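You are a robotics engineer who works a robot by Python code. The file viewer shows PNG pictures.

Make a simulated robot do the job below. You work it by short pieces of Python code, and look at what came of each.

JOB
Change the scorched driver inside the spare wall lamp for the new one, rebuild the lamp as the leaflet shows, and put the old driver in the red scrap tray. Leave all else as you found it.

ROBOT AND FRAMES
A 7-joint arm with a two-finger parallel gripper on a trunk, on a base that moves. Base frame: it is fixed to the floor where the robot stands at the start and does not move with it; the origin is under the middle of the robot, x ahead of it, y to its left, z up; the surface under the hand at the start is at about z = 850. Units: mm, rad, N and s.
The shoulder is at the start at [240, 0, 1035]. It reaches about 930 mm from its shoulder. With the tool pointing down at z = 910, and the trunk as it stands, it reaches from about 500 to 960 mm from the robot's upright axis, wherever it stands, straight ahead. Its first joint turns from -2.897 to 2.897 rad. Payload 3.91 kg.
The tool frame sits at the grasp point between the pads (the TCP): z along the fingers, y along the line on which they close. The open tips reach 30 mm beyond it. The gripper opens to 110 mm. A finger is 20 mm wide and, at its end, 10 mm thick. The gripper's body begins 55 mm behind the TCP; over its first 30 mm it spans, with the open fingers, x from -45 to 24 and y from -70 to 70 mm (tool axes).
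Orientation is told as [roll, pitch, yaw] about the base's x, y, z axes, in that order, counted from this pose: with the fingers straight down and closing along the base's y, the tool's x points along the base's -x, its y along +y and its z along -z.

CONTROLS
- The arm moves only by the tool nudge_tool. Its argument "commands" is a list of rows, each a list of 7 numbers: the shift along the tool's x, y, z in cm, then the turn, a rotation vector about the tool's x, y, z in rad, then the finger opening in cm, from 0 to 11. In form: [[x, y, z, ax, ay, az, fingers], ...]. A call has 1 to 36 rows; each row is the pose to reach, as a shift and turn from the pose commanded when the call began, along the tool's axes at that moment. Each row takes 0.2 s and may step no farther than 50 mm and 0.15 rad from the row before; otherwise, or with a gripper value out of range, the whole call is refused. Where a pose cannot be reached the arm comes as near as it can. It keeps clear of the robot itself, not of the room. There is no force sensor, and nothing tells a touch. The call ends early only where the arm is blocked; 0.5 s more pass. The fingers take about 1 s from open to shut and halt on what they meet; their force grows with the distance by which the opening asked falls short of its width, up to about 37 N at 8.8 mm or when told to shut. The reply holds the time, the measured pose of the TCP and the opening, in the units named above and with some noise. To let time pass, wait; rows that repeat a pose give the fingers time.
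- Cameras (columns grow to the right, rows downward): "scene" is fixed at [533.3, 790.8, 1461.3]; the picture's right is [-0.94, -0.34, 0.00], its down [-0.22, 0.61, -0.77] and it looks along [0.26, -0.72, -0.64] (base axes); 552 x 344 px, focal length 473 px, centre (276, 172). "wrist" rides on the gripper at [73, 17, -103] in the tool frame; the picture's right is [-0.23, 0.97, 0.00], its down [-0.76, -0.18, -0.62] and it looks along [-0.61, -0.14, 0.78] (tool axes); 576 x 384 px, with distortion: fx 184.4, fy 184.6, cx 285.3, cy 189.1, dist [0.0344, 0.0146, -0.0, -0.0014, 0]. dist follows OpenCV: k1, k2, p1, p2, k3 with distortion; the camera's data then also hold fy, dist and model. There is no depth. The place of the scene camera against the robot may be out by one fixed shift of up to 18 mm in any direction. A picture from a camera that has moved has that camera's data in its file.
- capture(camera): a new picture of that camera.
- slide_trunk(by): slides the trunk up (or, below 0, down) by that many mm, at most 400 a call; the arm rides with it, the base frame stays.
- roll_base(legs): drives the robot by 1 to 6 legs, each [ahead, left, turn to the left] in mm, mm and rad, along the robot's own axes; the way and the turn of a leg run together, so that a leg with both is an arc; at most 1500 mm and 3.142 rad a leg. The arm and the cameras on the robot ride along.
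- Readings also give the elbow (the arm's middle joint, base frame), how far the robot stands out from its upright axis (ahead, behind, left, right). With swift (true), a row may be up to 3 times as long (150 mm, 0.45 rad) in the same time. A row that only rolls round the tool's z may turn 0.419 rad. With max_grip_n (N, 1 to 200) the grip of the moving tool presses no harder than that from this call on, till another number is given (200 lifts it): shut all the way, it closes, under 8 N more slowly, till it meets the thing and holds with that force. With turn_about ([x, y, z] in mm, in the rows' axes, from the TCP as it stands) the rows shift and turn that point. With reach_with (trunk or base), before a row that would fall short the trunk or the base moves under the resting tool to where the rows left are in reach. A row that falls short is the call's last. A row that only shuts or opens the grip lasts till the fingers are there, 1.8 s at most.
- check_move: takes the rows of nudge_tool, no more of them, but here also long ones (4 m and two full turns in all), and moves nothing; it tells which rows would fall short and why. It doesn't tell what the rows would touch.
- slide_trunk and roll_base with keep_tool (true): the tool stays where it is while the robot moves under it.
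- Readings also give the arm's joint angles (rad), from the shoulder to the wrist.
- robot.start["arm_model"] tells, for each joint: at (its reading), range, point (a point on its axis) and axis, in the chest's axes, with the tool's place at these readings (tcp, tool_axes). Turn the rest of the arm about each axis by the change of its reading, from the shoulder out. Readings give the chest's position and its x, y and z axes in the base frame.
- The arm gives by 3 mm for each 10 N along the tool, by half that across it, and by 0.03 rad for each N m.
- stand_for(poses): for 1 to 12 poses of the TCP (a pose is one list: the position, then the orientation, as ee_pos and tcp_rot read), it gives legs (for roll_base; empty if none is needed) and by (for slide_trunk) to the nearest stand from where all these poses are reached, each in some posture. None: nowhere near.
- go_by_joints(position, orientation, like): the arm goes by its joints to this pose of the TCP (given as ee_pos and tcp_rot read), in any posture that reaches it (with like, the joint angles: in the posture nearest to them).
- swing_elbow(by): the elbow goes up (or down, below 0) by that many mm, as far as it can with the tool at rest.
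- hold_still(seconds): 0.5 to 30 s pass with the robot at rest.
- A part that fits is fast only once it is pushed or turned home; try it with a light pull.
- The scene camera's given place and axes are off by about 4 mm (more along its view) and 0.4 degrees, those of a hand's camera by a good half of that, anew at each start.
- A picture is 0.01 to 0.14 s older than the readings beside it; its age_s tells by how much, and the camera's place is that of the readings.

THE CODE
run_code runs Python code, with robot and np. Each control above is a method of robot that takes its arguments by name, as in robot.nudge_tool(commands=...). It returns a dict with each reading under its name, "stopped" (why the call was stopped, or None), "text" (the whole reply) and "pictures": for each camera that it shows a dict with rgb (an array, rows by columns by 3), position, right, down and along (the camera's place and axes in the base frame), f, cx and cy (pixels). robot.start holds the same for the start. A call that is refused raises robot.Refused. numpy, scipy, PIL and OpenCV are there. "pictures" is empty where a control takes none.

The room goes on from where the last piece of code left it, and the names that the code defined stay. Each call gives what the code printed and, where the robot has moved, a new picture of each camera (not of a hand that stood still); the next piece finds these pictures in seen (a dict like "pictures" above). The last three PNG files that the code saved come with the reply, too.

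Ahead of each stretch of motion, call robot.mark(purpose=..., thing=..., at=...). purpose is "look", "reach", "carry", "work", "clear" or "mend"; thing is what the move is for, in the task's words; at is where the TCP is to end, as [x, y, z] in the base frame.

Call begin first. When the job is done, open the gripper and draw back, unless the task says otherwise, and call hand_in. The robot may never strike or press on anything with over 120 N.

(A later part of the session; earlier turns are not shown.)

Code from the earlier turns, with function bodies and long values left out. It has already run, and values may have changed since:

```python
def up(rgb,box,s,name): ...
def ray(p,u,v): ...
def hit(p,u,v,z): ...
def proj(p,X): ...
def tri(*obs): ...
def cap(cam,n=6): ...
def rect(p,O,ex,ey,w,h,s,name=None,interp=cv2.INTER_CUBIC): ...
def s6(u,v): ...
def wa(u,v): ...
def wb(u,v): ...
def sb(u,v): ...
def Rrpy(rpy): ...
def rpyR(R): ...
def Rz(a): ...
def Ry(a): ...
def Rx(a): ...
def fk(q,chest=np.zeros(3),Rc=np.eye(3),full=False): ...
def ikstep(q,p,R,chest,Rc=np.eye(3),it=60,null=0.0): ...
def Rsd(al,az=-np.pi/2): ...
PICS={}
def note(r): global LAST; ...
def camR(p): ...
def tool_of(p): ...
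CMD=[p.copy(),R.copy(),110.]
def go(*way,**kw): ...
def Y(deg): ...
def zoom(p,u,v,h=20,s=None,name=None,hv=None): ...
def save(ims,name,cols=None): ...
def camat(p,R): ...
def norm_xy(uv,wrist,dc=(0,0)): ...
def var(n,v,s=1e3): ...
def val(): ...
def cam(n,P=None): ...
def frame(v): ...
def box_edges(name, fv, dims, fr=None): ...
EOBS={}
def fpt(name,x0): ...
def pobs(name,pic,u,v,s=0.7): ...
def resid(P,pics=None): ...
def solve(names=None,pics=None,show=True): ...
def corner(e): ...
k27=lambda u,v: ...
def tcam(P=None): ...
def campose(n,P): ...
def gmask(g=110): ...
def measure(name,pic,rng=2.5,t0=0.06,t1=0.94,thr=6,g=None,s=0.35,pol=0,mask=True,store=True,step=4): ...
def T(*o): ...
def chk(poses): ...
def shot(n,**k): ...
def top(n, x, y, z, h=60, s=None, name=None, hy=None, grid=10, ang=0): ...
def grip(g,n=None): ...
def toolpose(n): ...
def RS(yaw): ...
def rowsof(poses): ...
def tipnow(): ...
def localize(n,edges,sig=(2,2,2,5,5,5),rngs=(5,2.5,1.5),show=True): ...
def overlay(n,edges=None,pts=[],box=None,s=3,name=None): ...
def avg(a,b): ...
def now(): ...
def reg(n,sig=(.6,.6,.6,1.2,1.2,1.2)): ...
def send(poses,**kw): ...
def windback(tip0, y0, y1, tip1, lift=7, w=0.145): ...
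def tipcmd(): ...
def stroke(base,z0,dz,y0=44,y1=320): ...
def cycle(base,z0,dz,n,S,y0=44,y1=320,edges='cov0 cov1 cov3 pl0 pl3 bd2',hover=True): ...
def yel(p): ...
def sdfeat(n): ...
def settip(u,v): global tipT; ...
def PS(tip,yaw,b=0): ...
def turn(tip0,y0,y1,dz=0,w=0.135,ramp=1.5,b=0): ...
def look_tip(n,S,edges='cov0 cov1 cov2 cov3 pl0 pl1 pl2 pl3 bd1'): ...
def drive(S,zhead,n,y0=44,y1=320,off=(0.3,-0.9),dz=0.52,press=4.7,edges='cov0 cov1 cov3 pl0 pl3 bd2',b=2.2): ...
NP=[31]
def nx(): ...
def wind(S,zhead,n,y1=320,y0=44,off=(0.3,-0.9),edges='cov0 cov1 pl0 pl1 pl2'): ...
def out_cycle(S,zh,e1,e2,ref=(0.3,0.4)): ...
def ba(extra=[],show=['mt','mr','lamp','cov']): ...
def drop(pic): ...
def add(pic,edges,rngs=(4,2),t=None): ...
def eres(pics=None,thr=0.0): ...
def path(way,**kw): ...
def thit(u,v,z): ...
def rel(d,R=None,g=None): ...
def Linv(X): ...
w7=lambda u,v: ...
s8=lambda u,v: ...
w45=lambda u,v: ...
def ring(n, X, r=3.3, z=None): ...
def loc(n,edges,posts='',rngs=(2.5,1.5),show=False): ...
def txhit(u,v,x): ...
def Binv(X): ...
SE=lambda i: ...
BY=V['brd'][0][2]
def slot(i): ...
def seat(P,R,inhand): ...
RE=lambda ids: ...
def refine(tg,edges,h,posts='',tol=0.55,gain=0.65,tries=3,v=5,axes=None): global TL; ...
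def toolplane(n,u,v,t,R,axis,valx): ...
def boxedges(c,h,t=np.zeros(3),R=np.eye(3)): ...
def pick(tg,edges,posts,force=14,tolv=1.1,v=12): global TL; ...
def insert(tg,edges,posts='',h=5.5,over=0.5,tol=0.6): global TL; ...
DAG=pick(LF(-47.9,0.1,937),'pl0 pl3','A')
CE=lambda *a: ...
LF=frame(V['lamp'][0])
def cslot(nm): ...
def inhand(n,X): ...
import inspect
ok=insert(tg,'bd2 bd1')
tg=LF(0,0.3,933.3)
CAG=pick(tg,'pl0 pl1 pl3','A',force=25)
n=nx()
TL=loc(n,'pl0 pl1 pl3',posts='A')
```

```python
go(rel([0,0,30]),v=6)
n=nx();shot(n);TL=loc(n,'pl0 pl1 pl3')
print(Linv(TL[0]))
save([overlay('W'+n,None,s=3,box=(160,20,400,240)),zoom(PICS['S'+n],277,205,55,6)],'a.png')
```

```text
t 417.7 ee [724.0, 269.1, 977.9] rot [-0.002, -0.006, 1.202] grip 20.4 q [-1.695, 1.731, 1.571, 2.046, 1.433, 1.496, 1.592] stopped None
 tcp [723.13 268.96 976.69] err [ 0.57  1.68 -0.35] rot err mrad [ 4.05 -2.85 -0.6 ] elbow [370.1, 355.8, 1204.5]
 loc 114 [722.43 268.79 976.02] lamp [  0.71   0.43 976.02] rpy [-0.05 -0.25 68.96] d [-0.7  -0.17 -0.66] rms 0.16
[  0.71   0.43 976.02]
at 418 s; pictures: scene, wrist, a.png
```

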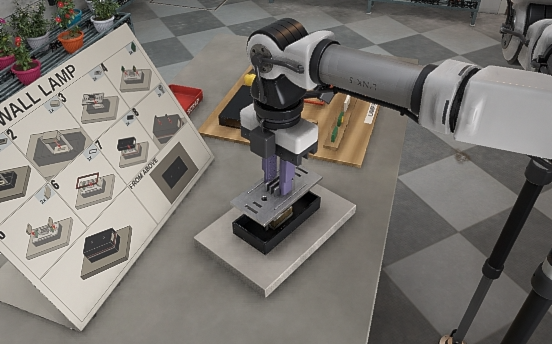

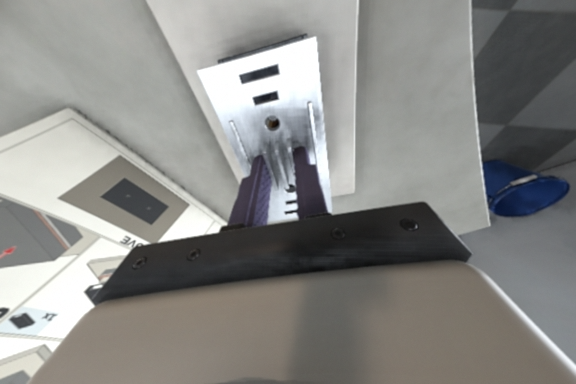

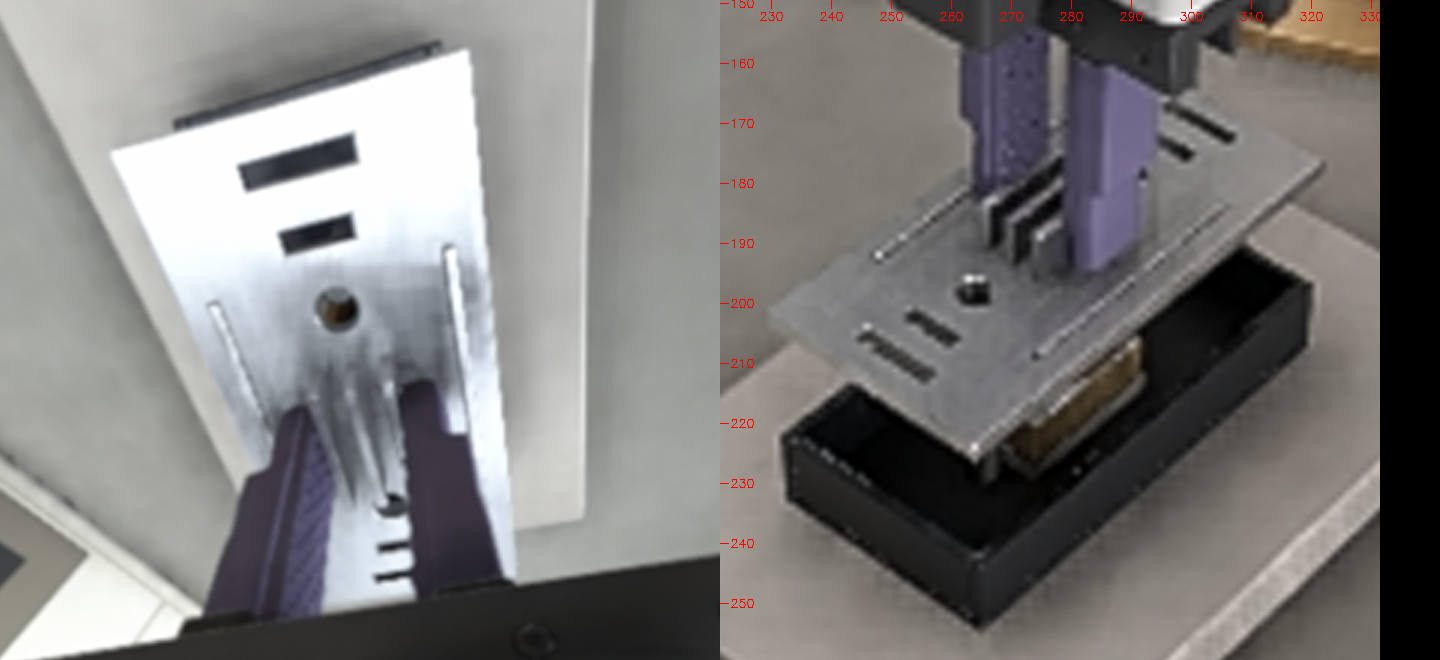

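```python
RBY=Y(BY);tg=np.array([785.3,-27.5,906.2])
robot.mark(purpose='carry',thing='carrier to the rails on the parts board',at=tg.tolist())
go(rel([0,0,12]),(tg+[-3,25,78],RBY,0),(tg+[0,-0.7,6],RBY,0),blend=[10,30])
n=nx();shot(n);TL=loc(n,'bd0 bd2');print(tg-TL[0])
save([overlay('W'+n,None,s=2),zoom(PICS['S'+n],300,115,60,6)],'a.png')
save([zoom(PICS['S'+n],277,210,55,10)],'b.png')
```

```text
t 420.3 ee [783.4, -27.3, 912.6] rot [-0.004, 0.003, 1.595] grip 20.4 q [-0.981, 1.721, 1.749, 2.143, 1.541, 1.337, 0.4] stopped None
 tcp [784.59 -28.14 912.73] err [-0.71  0.06  0.53] rot err mrad [-2.89 -4.04 -1.04] elbow [607.9, 275.8, 1196.8]
 loc 115 [785.11 -28.13 913.12] lamp [-254.09 -164.39  913.12] rpy [-0.26  0.17 91.41] d [0.52 0.01 0.39] rms 0.08
[ 0.19  0.63 -6.92]
at 420 s; pictures: scene, wrist, b.png
```

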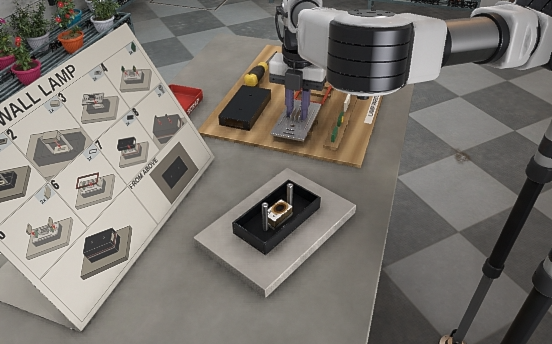

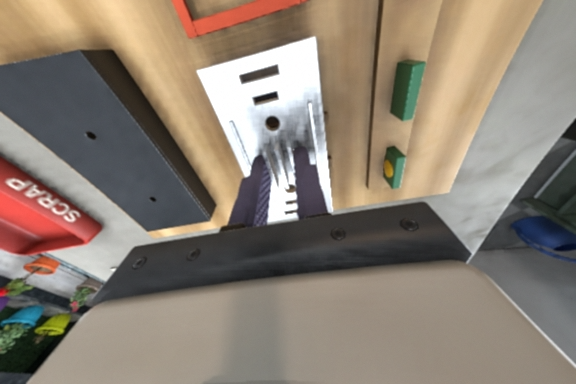

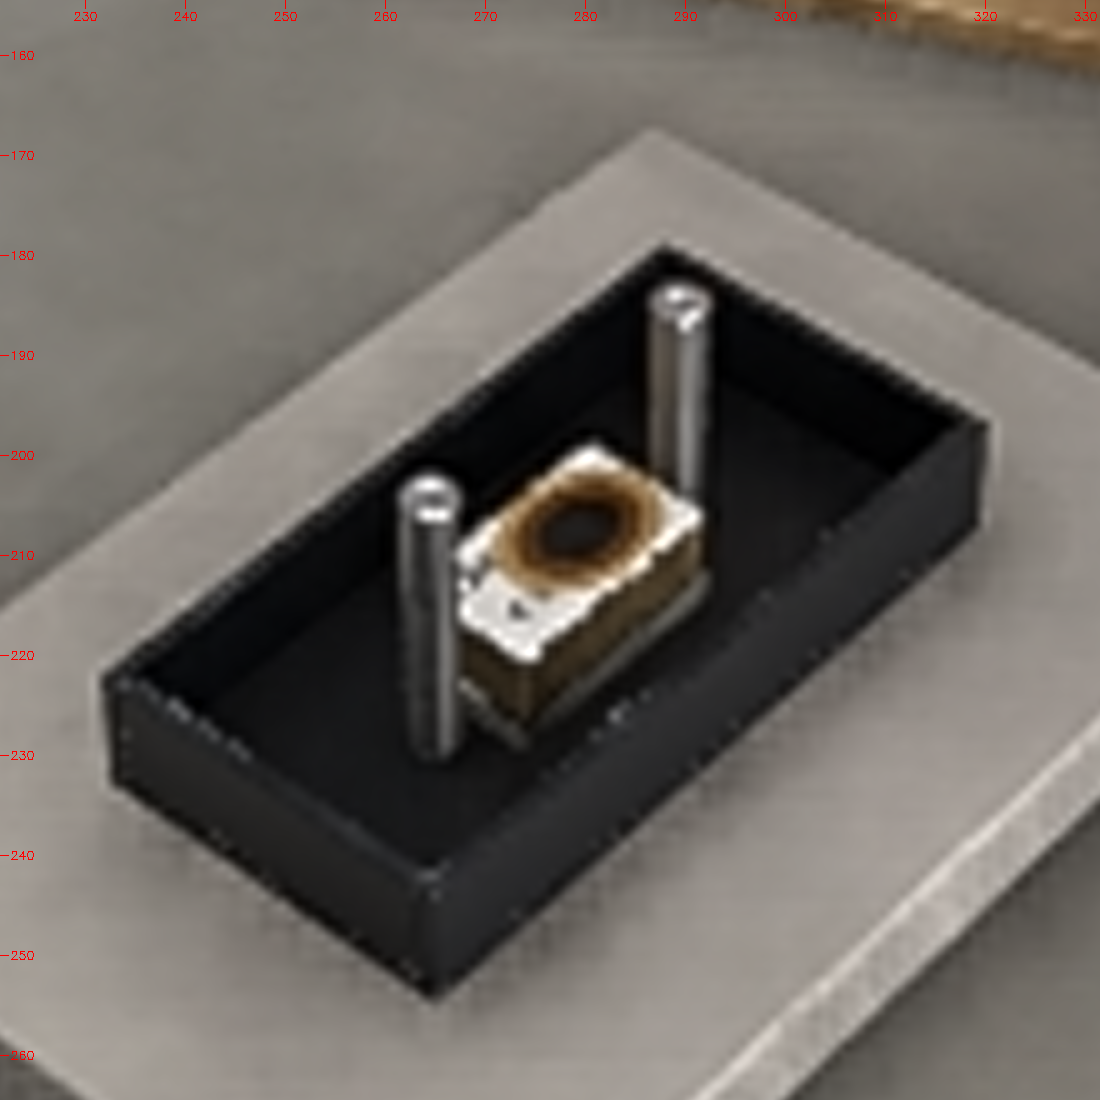

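```python
go(rel([0,0.2,-7.3]),v=3)
n=nx();shot(n);TL=loc(n,'bd0 bd2');print(tg-TL[0])
save([overlay('W115',None,s=3,box=(160,20,400,240)),overlay('W'+n,None,s=3,box=(160,20,400,240))],'a.png')
save([zoom(PICS['S115'],297,122,32,10),zoom(PICS['S'+n],297,122,32,10)],'b.png')
```

```text
t 421.5 ee [784.4, -28.4, 906.1] rot [-0.004, 0.003, 1.595] grip 20.4 q [-0.981, 1.714, 1.765, 2.143, 1.557, 1.328, 0.4] stopped None
 tcp [784.59 -27.68 905.82] err [-0.71  0.32  0.92] rot err mrad [-2.24 -3.56 -1.72] elbow [609.0, 277.2, 1195.4]
 loc 116 [784.45 -27.69 905.27] lamp [-253.92 -163.61  905.27] rpy [-0.18  0.13 91.36] d [-0.14 -0.   -0.54] rms 0.06
[0.85 0.19 0.93]
at 422 s; pictures: scene, wrist, a.png, b.png
```

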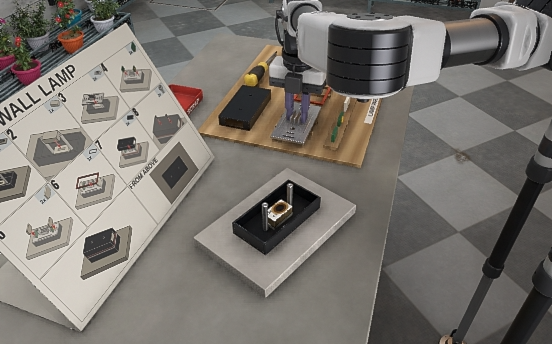

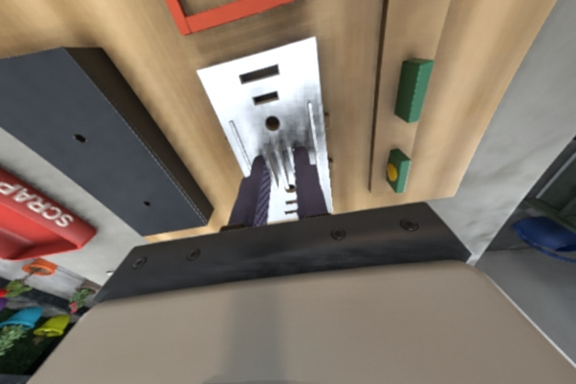

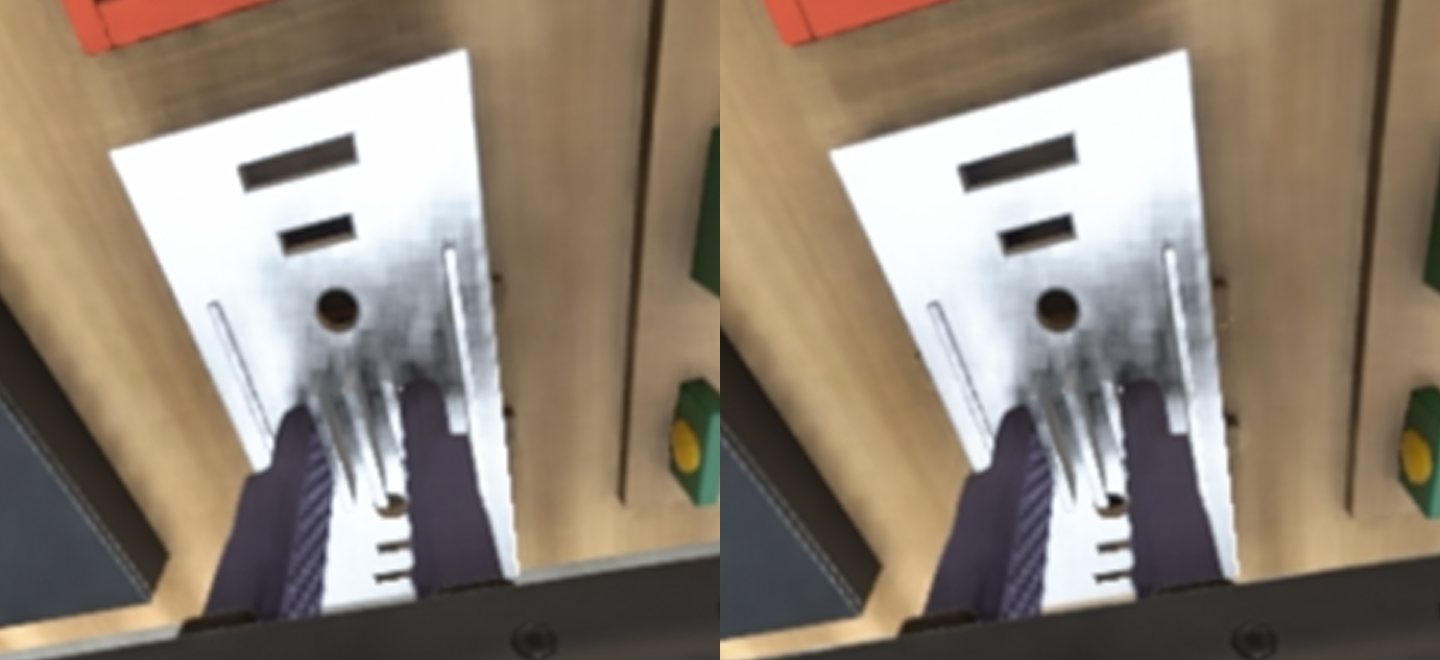

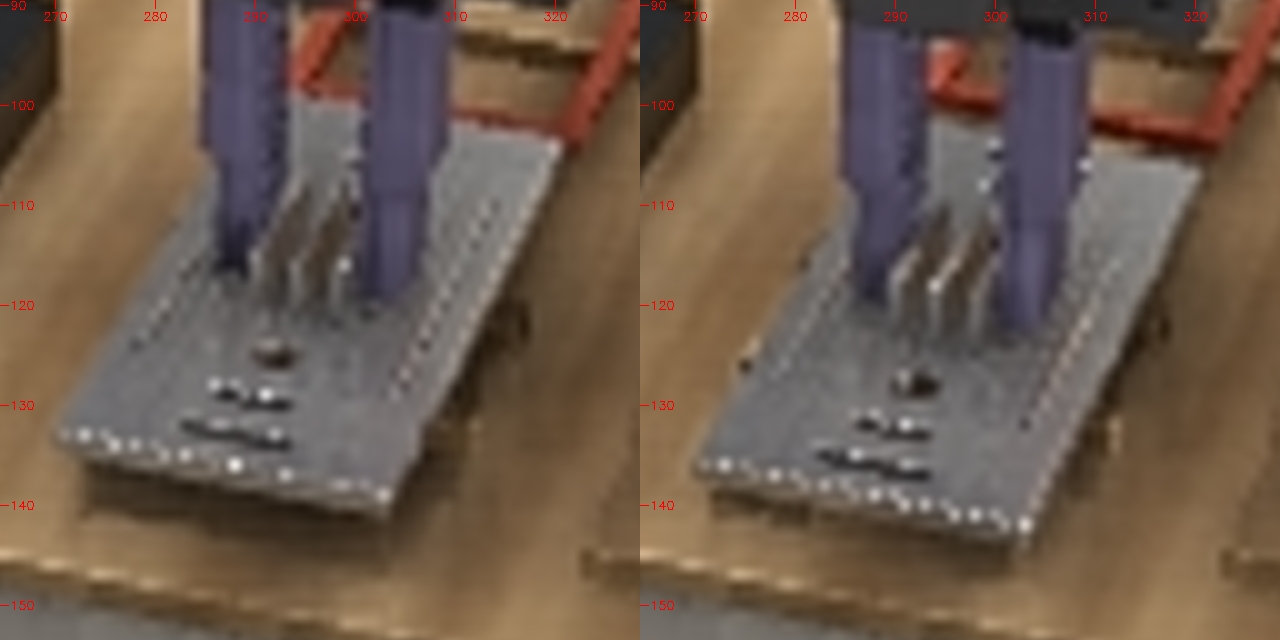

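```python
go(rel([0,0,-2.2]),v=3)
n=nx();shot(n);TL=loc(n,'bd0 bd2');print(tg-TL[0])
save([overlay('W116',None,s=3,box=(160,20,400,240)),overlay('W'+n,None,s=3,box=(160,20,400,240))],'a.png')
save([zoom(PICS['S116'],297,122,32,10),zoom(PICS['S'+n],297,122,32,10)],'b.png')
```

```text
t 422.2 ee [784.5, -28.7, 906.0] rot [-0.002, -0.002, 1.593] grip 20.4 q [-0.976, 1.714, 1.766, 2.14, 1.555, 1.332, 0.4] stopped None
 tcp [785.24 -28.04 905.85] err [-0.06 -0.04  3.15] rot err mrad [ 1.59 -1.57 -2.63] elbow [610.9, 278.7, 1194.0]
 loc 117 [784.69 -28.06 905.15] lamp [-254.17 -163.97  905.15] rpy [-0.05 -0.09 91.31] d [-0.55 -0.01 -0.7 ] rms 0.06
[0.61 0.56 1.05]
at 422 s; pictures: scene, wrist, a.png, b.png
```

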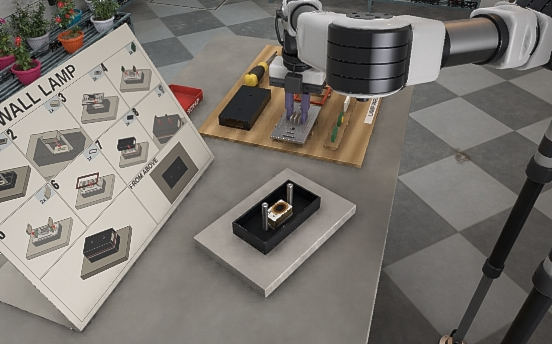

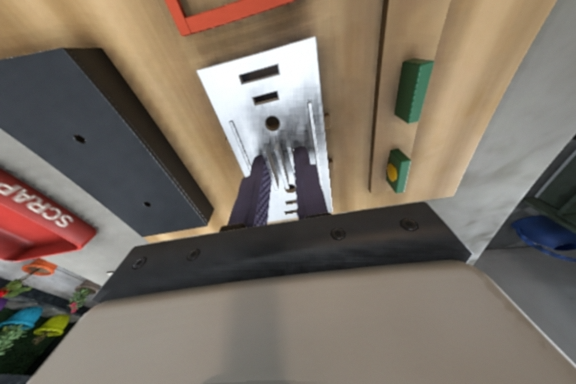

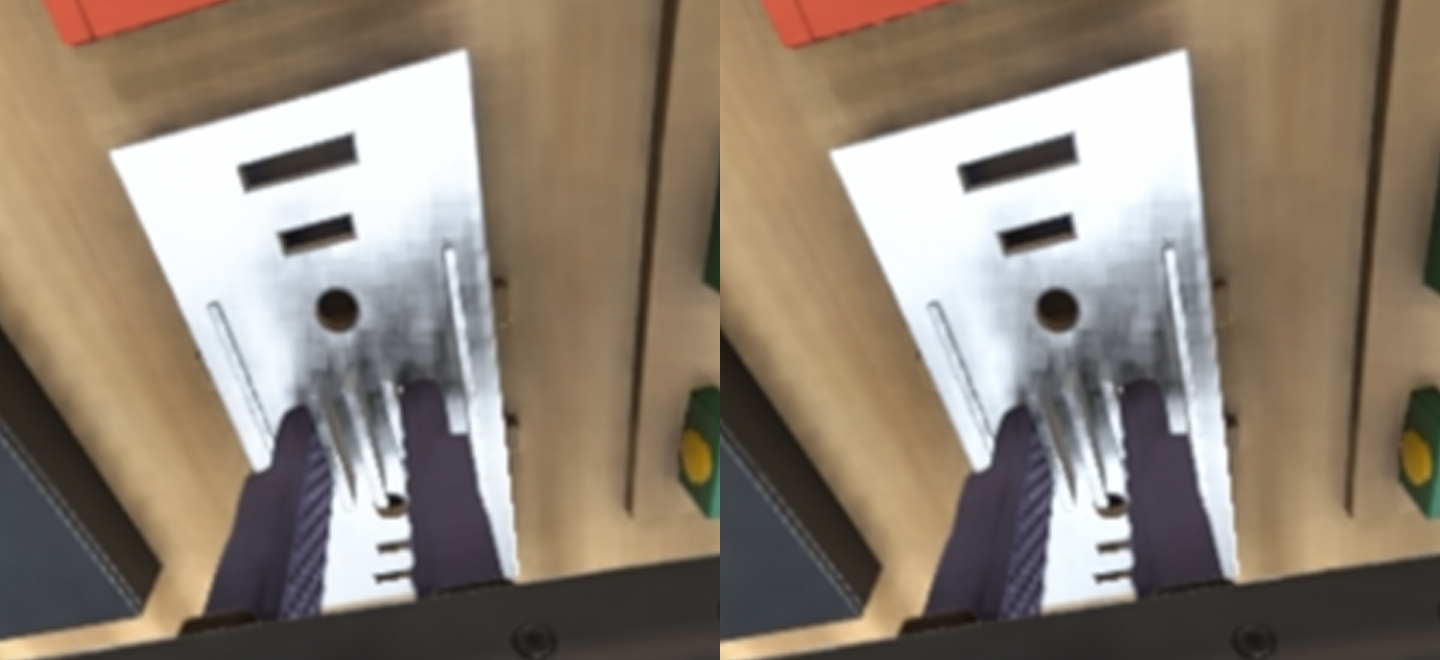

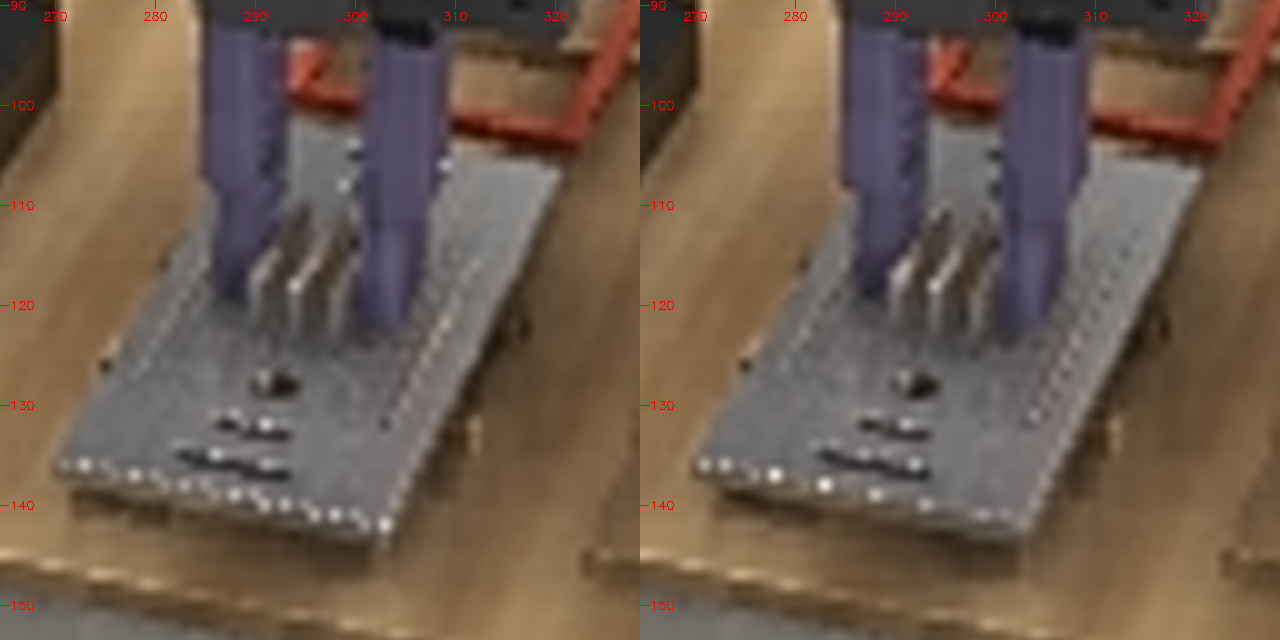

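```python
CAP=(CMD[0].copy(),CMD[1].copy(),*TL,'117')
c=cam('S117')
for z in (890,893,896):
    print(z,[Linv(hit(c,u,v,z))[:2].round(1) for u,v in [(280.6,198.8),(291.9,206),(274.5,220.6)]])
for nm,u,v in [('h top corner',264.5,241.3),('h top right',320.3,196.8),('h top left',231.8,222)]:
    print(nm,[Linv(hit(c,u,v,z))[:2].round(1) for z in (894,896,898)])
print([Linv(hit(c,u,v,z))[:2].round(1) for z in (874,877,880) for u,v in [(274,229),(292.5,213.5)]])
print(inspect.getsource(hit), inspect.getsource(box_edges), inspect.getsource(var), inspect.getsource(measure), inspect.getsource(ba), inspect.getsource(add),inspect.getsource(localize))
save([overlay('W79',None,s=2),overlay('W58',None,s=2)],'a.png',1)
```

```text
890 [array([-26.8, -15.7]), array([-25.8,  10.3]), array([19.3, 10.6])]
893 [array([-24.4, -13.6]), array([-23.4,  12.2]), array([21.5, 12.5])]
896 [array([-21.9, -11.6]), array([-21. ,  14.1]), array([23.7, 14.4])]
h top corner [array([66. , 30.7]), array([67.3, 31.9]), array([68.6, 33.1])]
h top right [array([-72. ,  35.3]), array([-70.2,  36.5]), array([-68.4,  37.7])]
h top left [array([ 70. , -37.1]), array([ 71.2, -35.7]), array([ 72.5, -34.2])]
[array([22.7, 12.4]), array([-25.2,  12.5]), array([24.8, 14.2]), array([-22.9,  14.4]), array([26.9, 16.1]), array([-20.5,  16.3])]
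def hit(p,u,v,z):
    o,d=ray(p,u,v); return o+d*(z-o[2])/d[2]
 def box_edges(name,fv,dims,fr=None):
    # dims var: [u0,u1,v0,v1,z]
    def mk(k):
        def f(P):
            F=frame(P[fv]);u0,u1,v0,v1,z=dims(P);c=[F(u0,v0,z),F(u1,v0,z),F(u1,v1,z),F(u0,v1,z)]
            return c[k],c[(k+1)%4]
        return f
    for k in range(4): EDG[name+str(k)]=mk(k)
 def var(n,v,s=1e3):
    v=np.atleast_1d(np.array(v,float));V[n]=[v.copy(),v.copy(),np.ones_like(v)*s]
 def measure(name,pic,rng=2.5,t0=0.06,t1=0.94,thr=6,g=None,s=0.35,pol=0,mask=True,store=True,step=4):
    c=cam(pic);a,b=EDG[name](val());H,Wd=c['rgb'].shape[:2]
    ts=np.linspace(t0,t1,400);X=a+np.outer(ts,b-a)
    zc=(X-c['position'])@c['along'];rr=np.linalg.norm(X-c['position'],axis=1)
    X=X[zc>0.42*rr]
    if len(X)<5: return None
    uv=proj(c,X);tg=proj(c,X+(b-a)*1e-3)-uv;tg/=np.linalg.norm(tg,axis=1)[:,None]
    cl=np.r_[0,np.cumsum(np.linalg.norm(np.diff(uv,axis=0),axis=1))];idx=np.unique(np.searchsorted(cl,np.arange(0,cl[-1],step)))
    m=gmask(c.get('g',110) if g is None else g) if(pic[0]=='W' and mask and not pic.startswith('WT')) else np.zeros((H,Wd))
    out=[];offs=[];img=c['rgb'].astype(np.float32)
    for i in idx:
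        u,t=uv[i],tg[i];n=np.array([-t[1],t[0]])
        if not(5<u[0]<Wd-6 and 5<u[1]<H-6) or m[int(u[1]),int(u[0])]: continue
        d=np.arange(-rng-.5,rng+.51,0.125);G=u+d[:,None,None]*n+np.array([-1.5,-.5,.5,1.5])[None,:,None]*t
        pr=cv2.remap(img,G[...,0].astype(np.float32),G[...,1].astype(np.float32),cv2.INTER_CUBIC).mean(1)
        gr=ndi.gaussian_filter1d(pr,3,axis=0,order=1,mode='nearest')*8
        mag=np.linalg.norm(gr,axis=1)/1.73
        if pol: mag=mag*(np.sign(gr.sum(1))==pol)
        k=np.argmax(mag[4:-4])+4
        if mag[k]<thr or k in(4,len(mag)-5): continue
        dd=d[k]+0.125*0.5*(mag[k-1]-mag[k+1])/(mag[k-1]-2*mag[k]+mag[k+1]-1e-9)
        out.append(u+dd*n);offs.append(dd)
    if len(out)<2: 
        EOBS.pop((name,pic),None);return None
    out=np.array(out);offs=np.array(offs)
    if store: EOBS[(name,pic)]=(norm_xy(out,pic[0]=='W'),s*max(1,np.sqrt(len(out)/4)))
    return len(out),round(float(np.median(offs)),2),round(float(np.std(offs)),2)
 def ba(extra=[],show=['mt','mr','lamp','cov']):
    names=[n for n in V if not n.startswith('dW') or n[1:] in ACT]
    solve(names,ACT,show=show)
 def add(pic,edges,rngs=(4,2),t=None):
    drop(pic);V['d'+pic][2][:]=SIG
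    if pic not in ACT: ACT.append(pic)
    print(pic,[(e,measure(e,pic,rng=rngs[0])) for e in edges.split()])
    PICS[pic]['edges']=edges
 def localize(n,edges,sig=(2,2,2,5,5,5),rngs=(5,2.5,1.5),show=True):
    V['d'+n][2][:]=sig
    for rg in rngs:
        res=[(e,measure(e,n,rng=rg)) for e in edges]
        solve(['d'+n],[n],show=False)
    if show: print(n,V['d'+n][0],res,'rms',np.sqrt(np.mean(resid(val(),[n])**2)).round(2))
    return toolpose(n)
at 422 s; pictures: a.png
```

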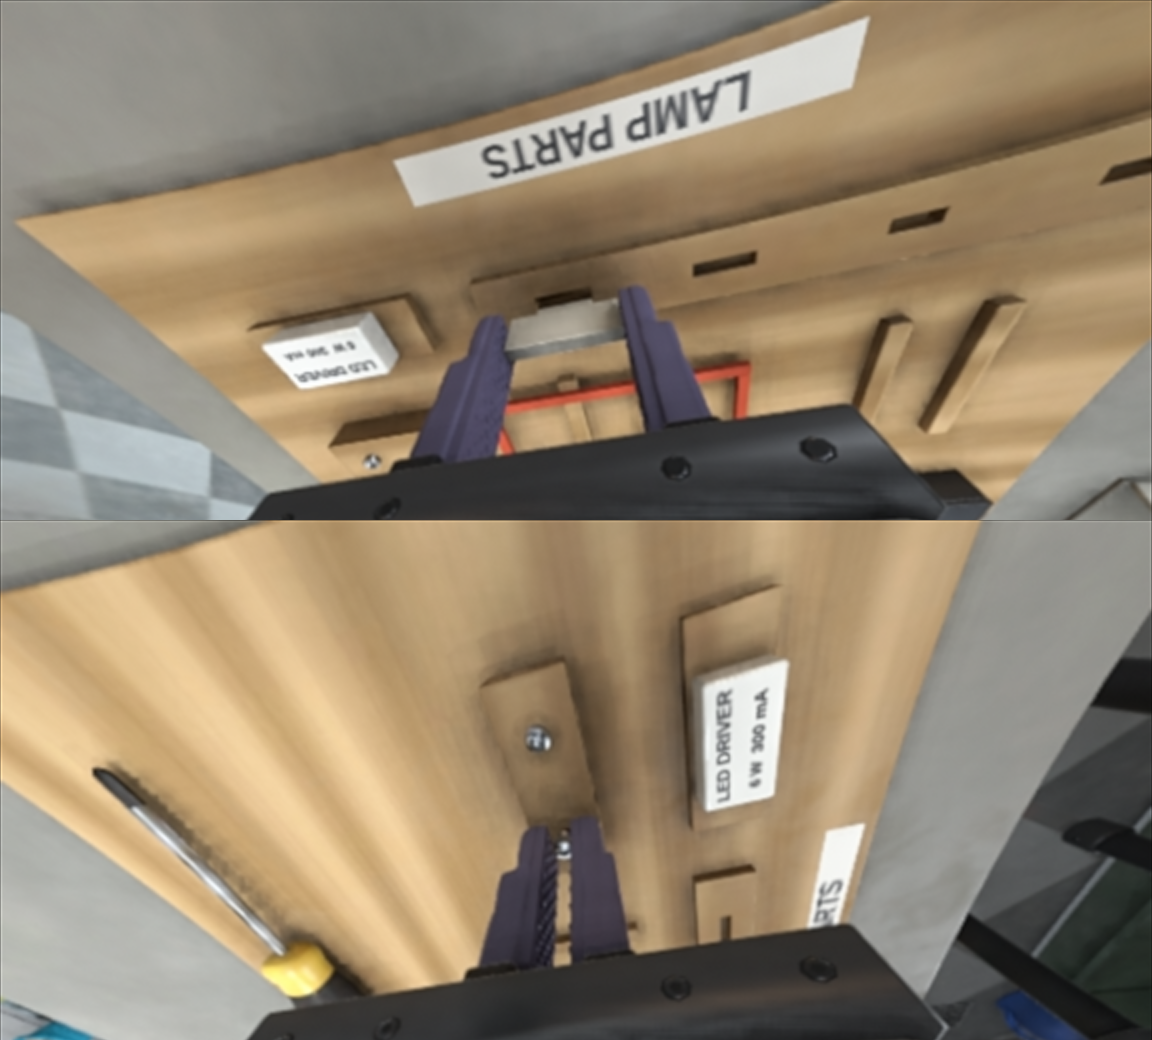

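```python
robot.mark(purpose='clear',thing='carrier',at=(CMD[0]+[0,0,30]).tolist())
go(rel([0,0,2.0],None,31))
tg=LF(0,0.3,913.5)
robot.mark(purpose='reach',thing='scorched driver',at=tg.tolist())
go(rel([0,0,85]),(tg+[5,-30,80],DAG[1],37),(tg+[0,-0.8,42],DAG[1],37),blend=[30,25])
n=nx();shot(n);TL=loc(n,'pl0 pl1 pl3',posts='AB');print(tg-TL[0])
save([overlay('W'+n,None,[LF(a*22.5,b*13,894) for a in(-1,1) for b in(-1,1)],s=4,box=(180,40,400,240))],'a.png')
```

```text
t 423.8 ee [783.9, -27.5, 904.5] rot [-0.002, -0.003, 1.595] grip 30.6 q [-0.974, 1.714, 1.768, 2.14, 1.559, 1.33, 0.396] stopped None
 tcp [785.1  -27.4  904.88] err [-0.2   0.6   0.18] rot err mrad [ 1.93 -1.1  -0.95] elbow [610.5, 278.4, 1194.9]
t 426.7 ee [720.4, 268.0, 954.6] rot [-0.002, 0.003, 1.204] grip 36.8 q [-1.691, 1.693, 1.616, 2.051, 1.48, 1.473, 1.585] stopped None
 tcp [721.09 268.13 954.86] err [-1.2   0.85 -0.64] rot err mrad [-1.69 -0.53 -0.1 ] elbow [371.1, 358.7, 1193.0]
 loc 118 [721.1  267.41 954.82] lamp [ -1.06   1.18 954.82] rpy [-0.08  0.09 69.  ] d [ 0.   -0.73 -0.04] rms 0.13
[  1.2    0.67 -41.32]
at 427 s; pictures: scene, wrist, a.png
```

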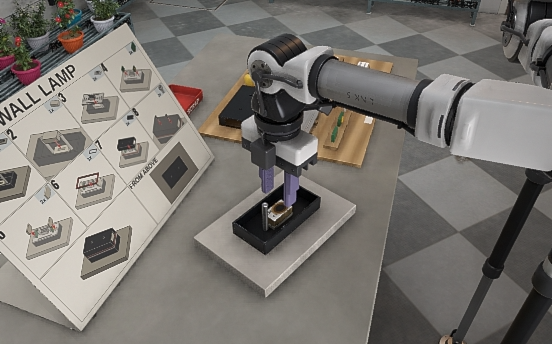

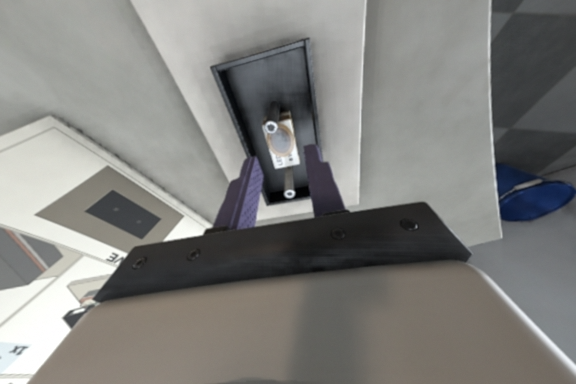

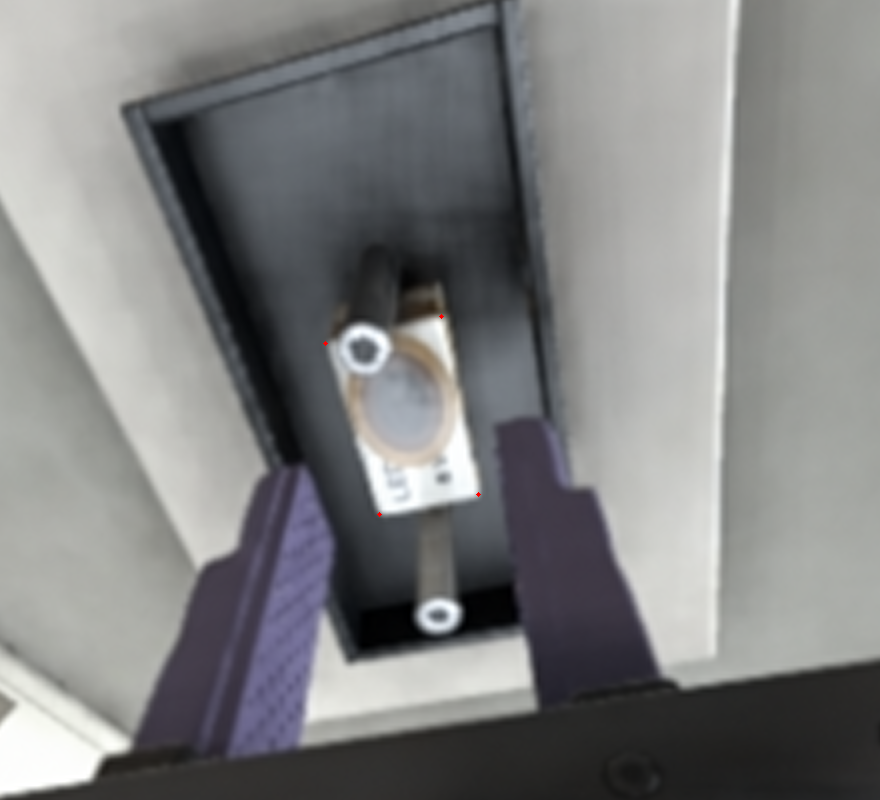

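```python
var('drvp',[722.4,268.1,69.0]);var('drv',[22.5,13.0,894.0])
box_edges('dr','drvp',lambda P:(-P['drv'][0],P['drv'][0],-P['drv'][1],P['drv'][1],P['drv'][2]))
var('hou',[71.3,36.2,896.0,3.0])
box_edges('ho','lamp',lambda P:(-P['hou'][0],P['hou'][0],-P['hou'][1],P['hou'][1],P['hou'][2]))
for it in range(2):
    for pic in ['W118','S117','S116','S115']:
        print(pic,[(e,measure(e,pic,rng=1.5,step=3)) for e in ['dr0','dr1','dr2','dr3','ho0','ho1','ho2','ho3']])
save([overlay('W118',['dr0','dr1','dr2','dr3','ho0','ho1','ho2','ho3'],s=5,box=(200,30,340,220)),overlay('S117',['dr0','dr1','dr2','dr3','ho0','ho1','ho2','ho3'],s=9,box=(225,165,330,265))],'a.png')
```

```text
W118 [('dr0', (14, 0.15, 0.11)), ('dr1', (8, 0.51, 0.1)), ('dr2', (10, 0.44, 0.18)), ('dr3', (9, 0.22, 0.64)), ('ho0', (26, -0.53, 0.05)), ('ho1', (12, -0.83, 0.13)), ('ho2', (22, -0.13, 0.23)), ('ho3', (17, 0.02, 0.07))]
S117 [('dr0', (6, 0.36, 0.11)), ('dr1', (5, 0.02, 0.26)), ('dr2', (7, -0.12, 0.15)), ('dr3', (5, 0.31, 0.12)), ('ho0', (21, -0.28, 0.07)), ('ho1', (4, -0.6, 0.85)), ('ho2', (8, -0.55, 0.67)), ('ho3', (11, -0.5, 0.05))]
S116 [('dr0', (6, 0.36, 0.11)), ('dr1', (5, 0.02, 0.25)), ('dr2', (7, -0.12, 0.15)), ('dr3', (5, 0.31, 0.12)), ('ho0', (21, -0.29, 0.07)), ('ho1', (4, -0.6, 0.85)), ('ho2', (9, -0.23, 0.65)), ('ho3', (11, -0.49, 0.05))]
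S115 [('dr0', (6, 0.36, 0.1)), ('dr1', (5, 0.02, 0.25)), ('dr2', (7, -0.12, 0.15)), ('dr3', (5, 0.31, 0.12)), ('ho0', (21, -0.29, 0.07)), ('ho1', (4, -0.6, 0.85)), ('ho2', (8, -1.24, 0.69)), ('ho3', (11, -0.5, 0.05))]
W118 [('dr0', (14, 0.15, 0.11)), ('dr1', (8, 0.51, 0.1)), ('dr2', (10, 0.44, 0.18)), ('dr3', (9, 0.22, 0.64)), ('ho0', (26, -0.53, 0.05)), ('ho1', (12, -0.83, 0.13)), ('ho2', (22, -0.13, 0.23)), ('ho3', (17, 0.02, 0.07))]
S117 [('dr0', (6, 0.36, 0.11)), ('dr1', (5, 0.02, 0.26)), ('dr2', (7, -0.12, 0.15)), ('dr3', (5, 0.31, 0.12)), ('ho0', (21, -0.28, 0.07)), ('ho1', (4, -0.6, 0.85)), ('ho2', (8, -0.55, 0.67)), ('ho3', (11, -0.5, 0.05))]
S116 [('dr0', (6, 0.36, 0.11)), ('dr1', (5, 0.02, 0.25)), ('dr2', (7, -0.12, 0.15)), ('dr3', (5, 0.31, 0.12)), ('ho0', (21, -0.29, 0.07)), ('ho1', (4, -0.6, 0.85)), ('ho2', (9, -0.23, 0.65)), ('ho3', (11, -0.49, 0.05))]
S115 [('dr0', (6, 0.36, 0.1)), ('dr1', (5, 0.02, 0.25)), ('dr2', (7, -0.12, 0.15)), ('dr3', (5, 0.31, 0.12)), ('ho0', (21, -0.29, 0.07)), ('ho1', (4, -0.6, 0.85)), ('ho2', (8, -1.24, 0.69)), ('ho3', (11, -0.5, 0.05))]
at 427 s; pictures: a.png
```

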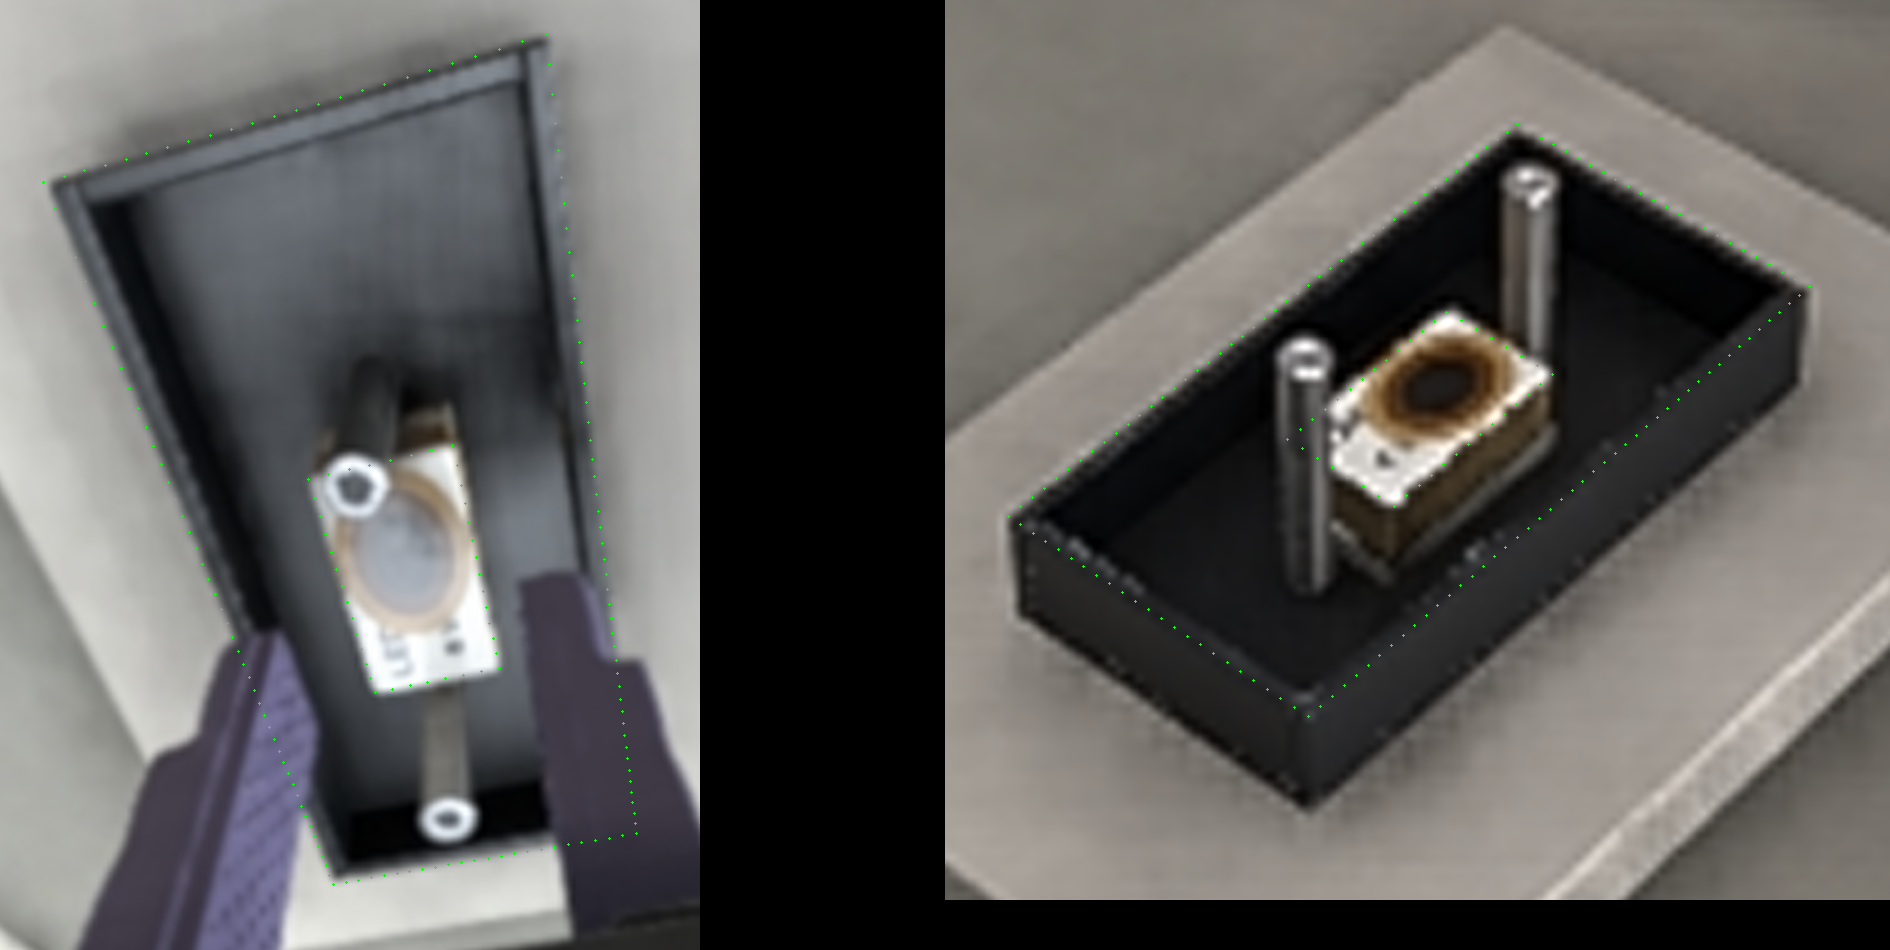

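```python
for k in list(EOBS):
    if k[0][:2] in('dr','ho'): EOBS.pop(k)
ODG=pick(tg,'pl0 pl1 pl3','AB',force=30,v=14);print(ODG)
robot.mark(purpose='carry',thing='scorched driver to the red scrap tray',at=[1070,0,890])
go(rel([0,0,10]),v=2.5)
n=nx();shot(n);TL=loc(n,'pl0 pl1 pl3',posts='AB')
E=['dr0','dr1','dr2','dr3']
save([overlay('W'+ODG[-1],E,s=4,box=(200,60,370,230)),overlay('W'+n,E,s=4,box=(200,60,370,230))],'a.png')
save([zoom(PICS['S'+ODG[-1]],277,210,35,10),zoom(PICS['S'+n],277,210,35,10)],'b.png')
```

```text
t 428.1 ee [721.3, 268.0, 914.3] rot [0.0, 0.003, 1.204] grip 36.8 q [-1.677, 1.646, 1.698, 2.044, 1.56, 1.422, 1.576] stopped None
 tcp [722.33 267.44 914.11] err [-0.68 -0.25 -0.08] rot err mrad [-3.45  0.91 -0.79] elbow [377.2, 361.0, 1170.2]
post B not used 0.6267438 [-2.88 -2.88  0.  ]
 loc 119 [722.2  267.39 914.21] lamp [ -0.67   0.14 914.21] rpy [-0.03  0.21 68.96] d [-0.13 -0.04  0.1 ] rms 0.07
  left (tool) [-0.67  0.16  0.71]
t 429.1 ee [721.3, 268.1, 914.2] rot [0.002, 0.004, 1.204] grip 24.8 q [-1.676, 1.646, 1.698, 2.042, 1.557, 1.424, 1.578] stopped None
 tcp [722.07 267.4  914.15] err [-0.95 -0.28 -0.04] rot err mrad [-3.28  2.64  0.1 ] elbow [378.1, 359.6, 1171.7]
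post A not used 72.88443 [-0.12 -0.12  0.  ]
post B not used 0.4293595 [-2.88 -2.88  0.  ]
 loc 120 [722.11 267.38 914.18] lamp [ -0.71   0.23 914.18] rpy [ 0.07  0.23 69.01] d [ 0.04 -0.02  0.03] rms 0.06
(array([723.01, 267.68, 914.18]), array([[-0.36, -0.93,  0.  ],
       [-0.93,  0.36,  0.  ],
       [ 0.  ,  0.  , -1.  ]]), array([722.11, 267.38, 914.18]), array([[-0.36, -0.93, -0.  ],
       [-0.93,  0.36, -0.  ],
       [ 0.  ,  0.  , -1.  ]]), '120')
t 430.4 ee [722.9, 268.9, 925.1] rot [-0.001, 0.001, 1.207] grip 24.8 q [-1.679, 1.66, 1.677, 2.042, 1.539, 1.433, 1.581] stopped None
 tcp [723.57 268.36 925.01] err [0.56 0.68 0.83] rot err mrad [-1.06  0.05  0.94] elbow [376.7, 359.4, 1174.1]
post B not used 67.54954 [0.5 1.  0. ]
 loc 121 [723.19 268.1  924.76] lamp [  0.34  -0.53 924.76] rpy [-0.02  0.06 69.05] d [-0.39 -0.27 -0.25] rms 0.08
at 430 s; pictures: scene, wrist, a.png, b.png
```

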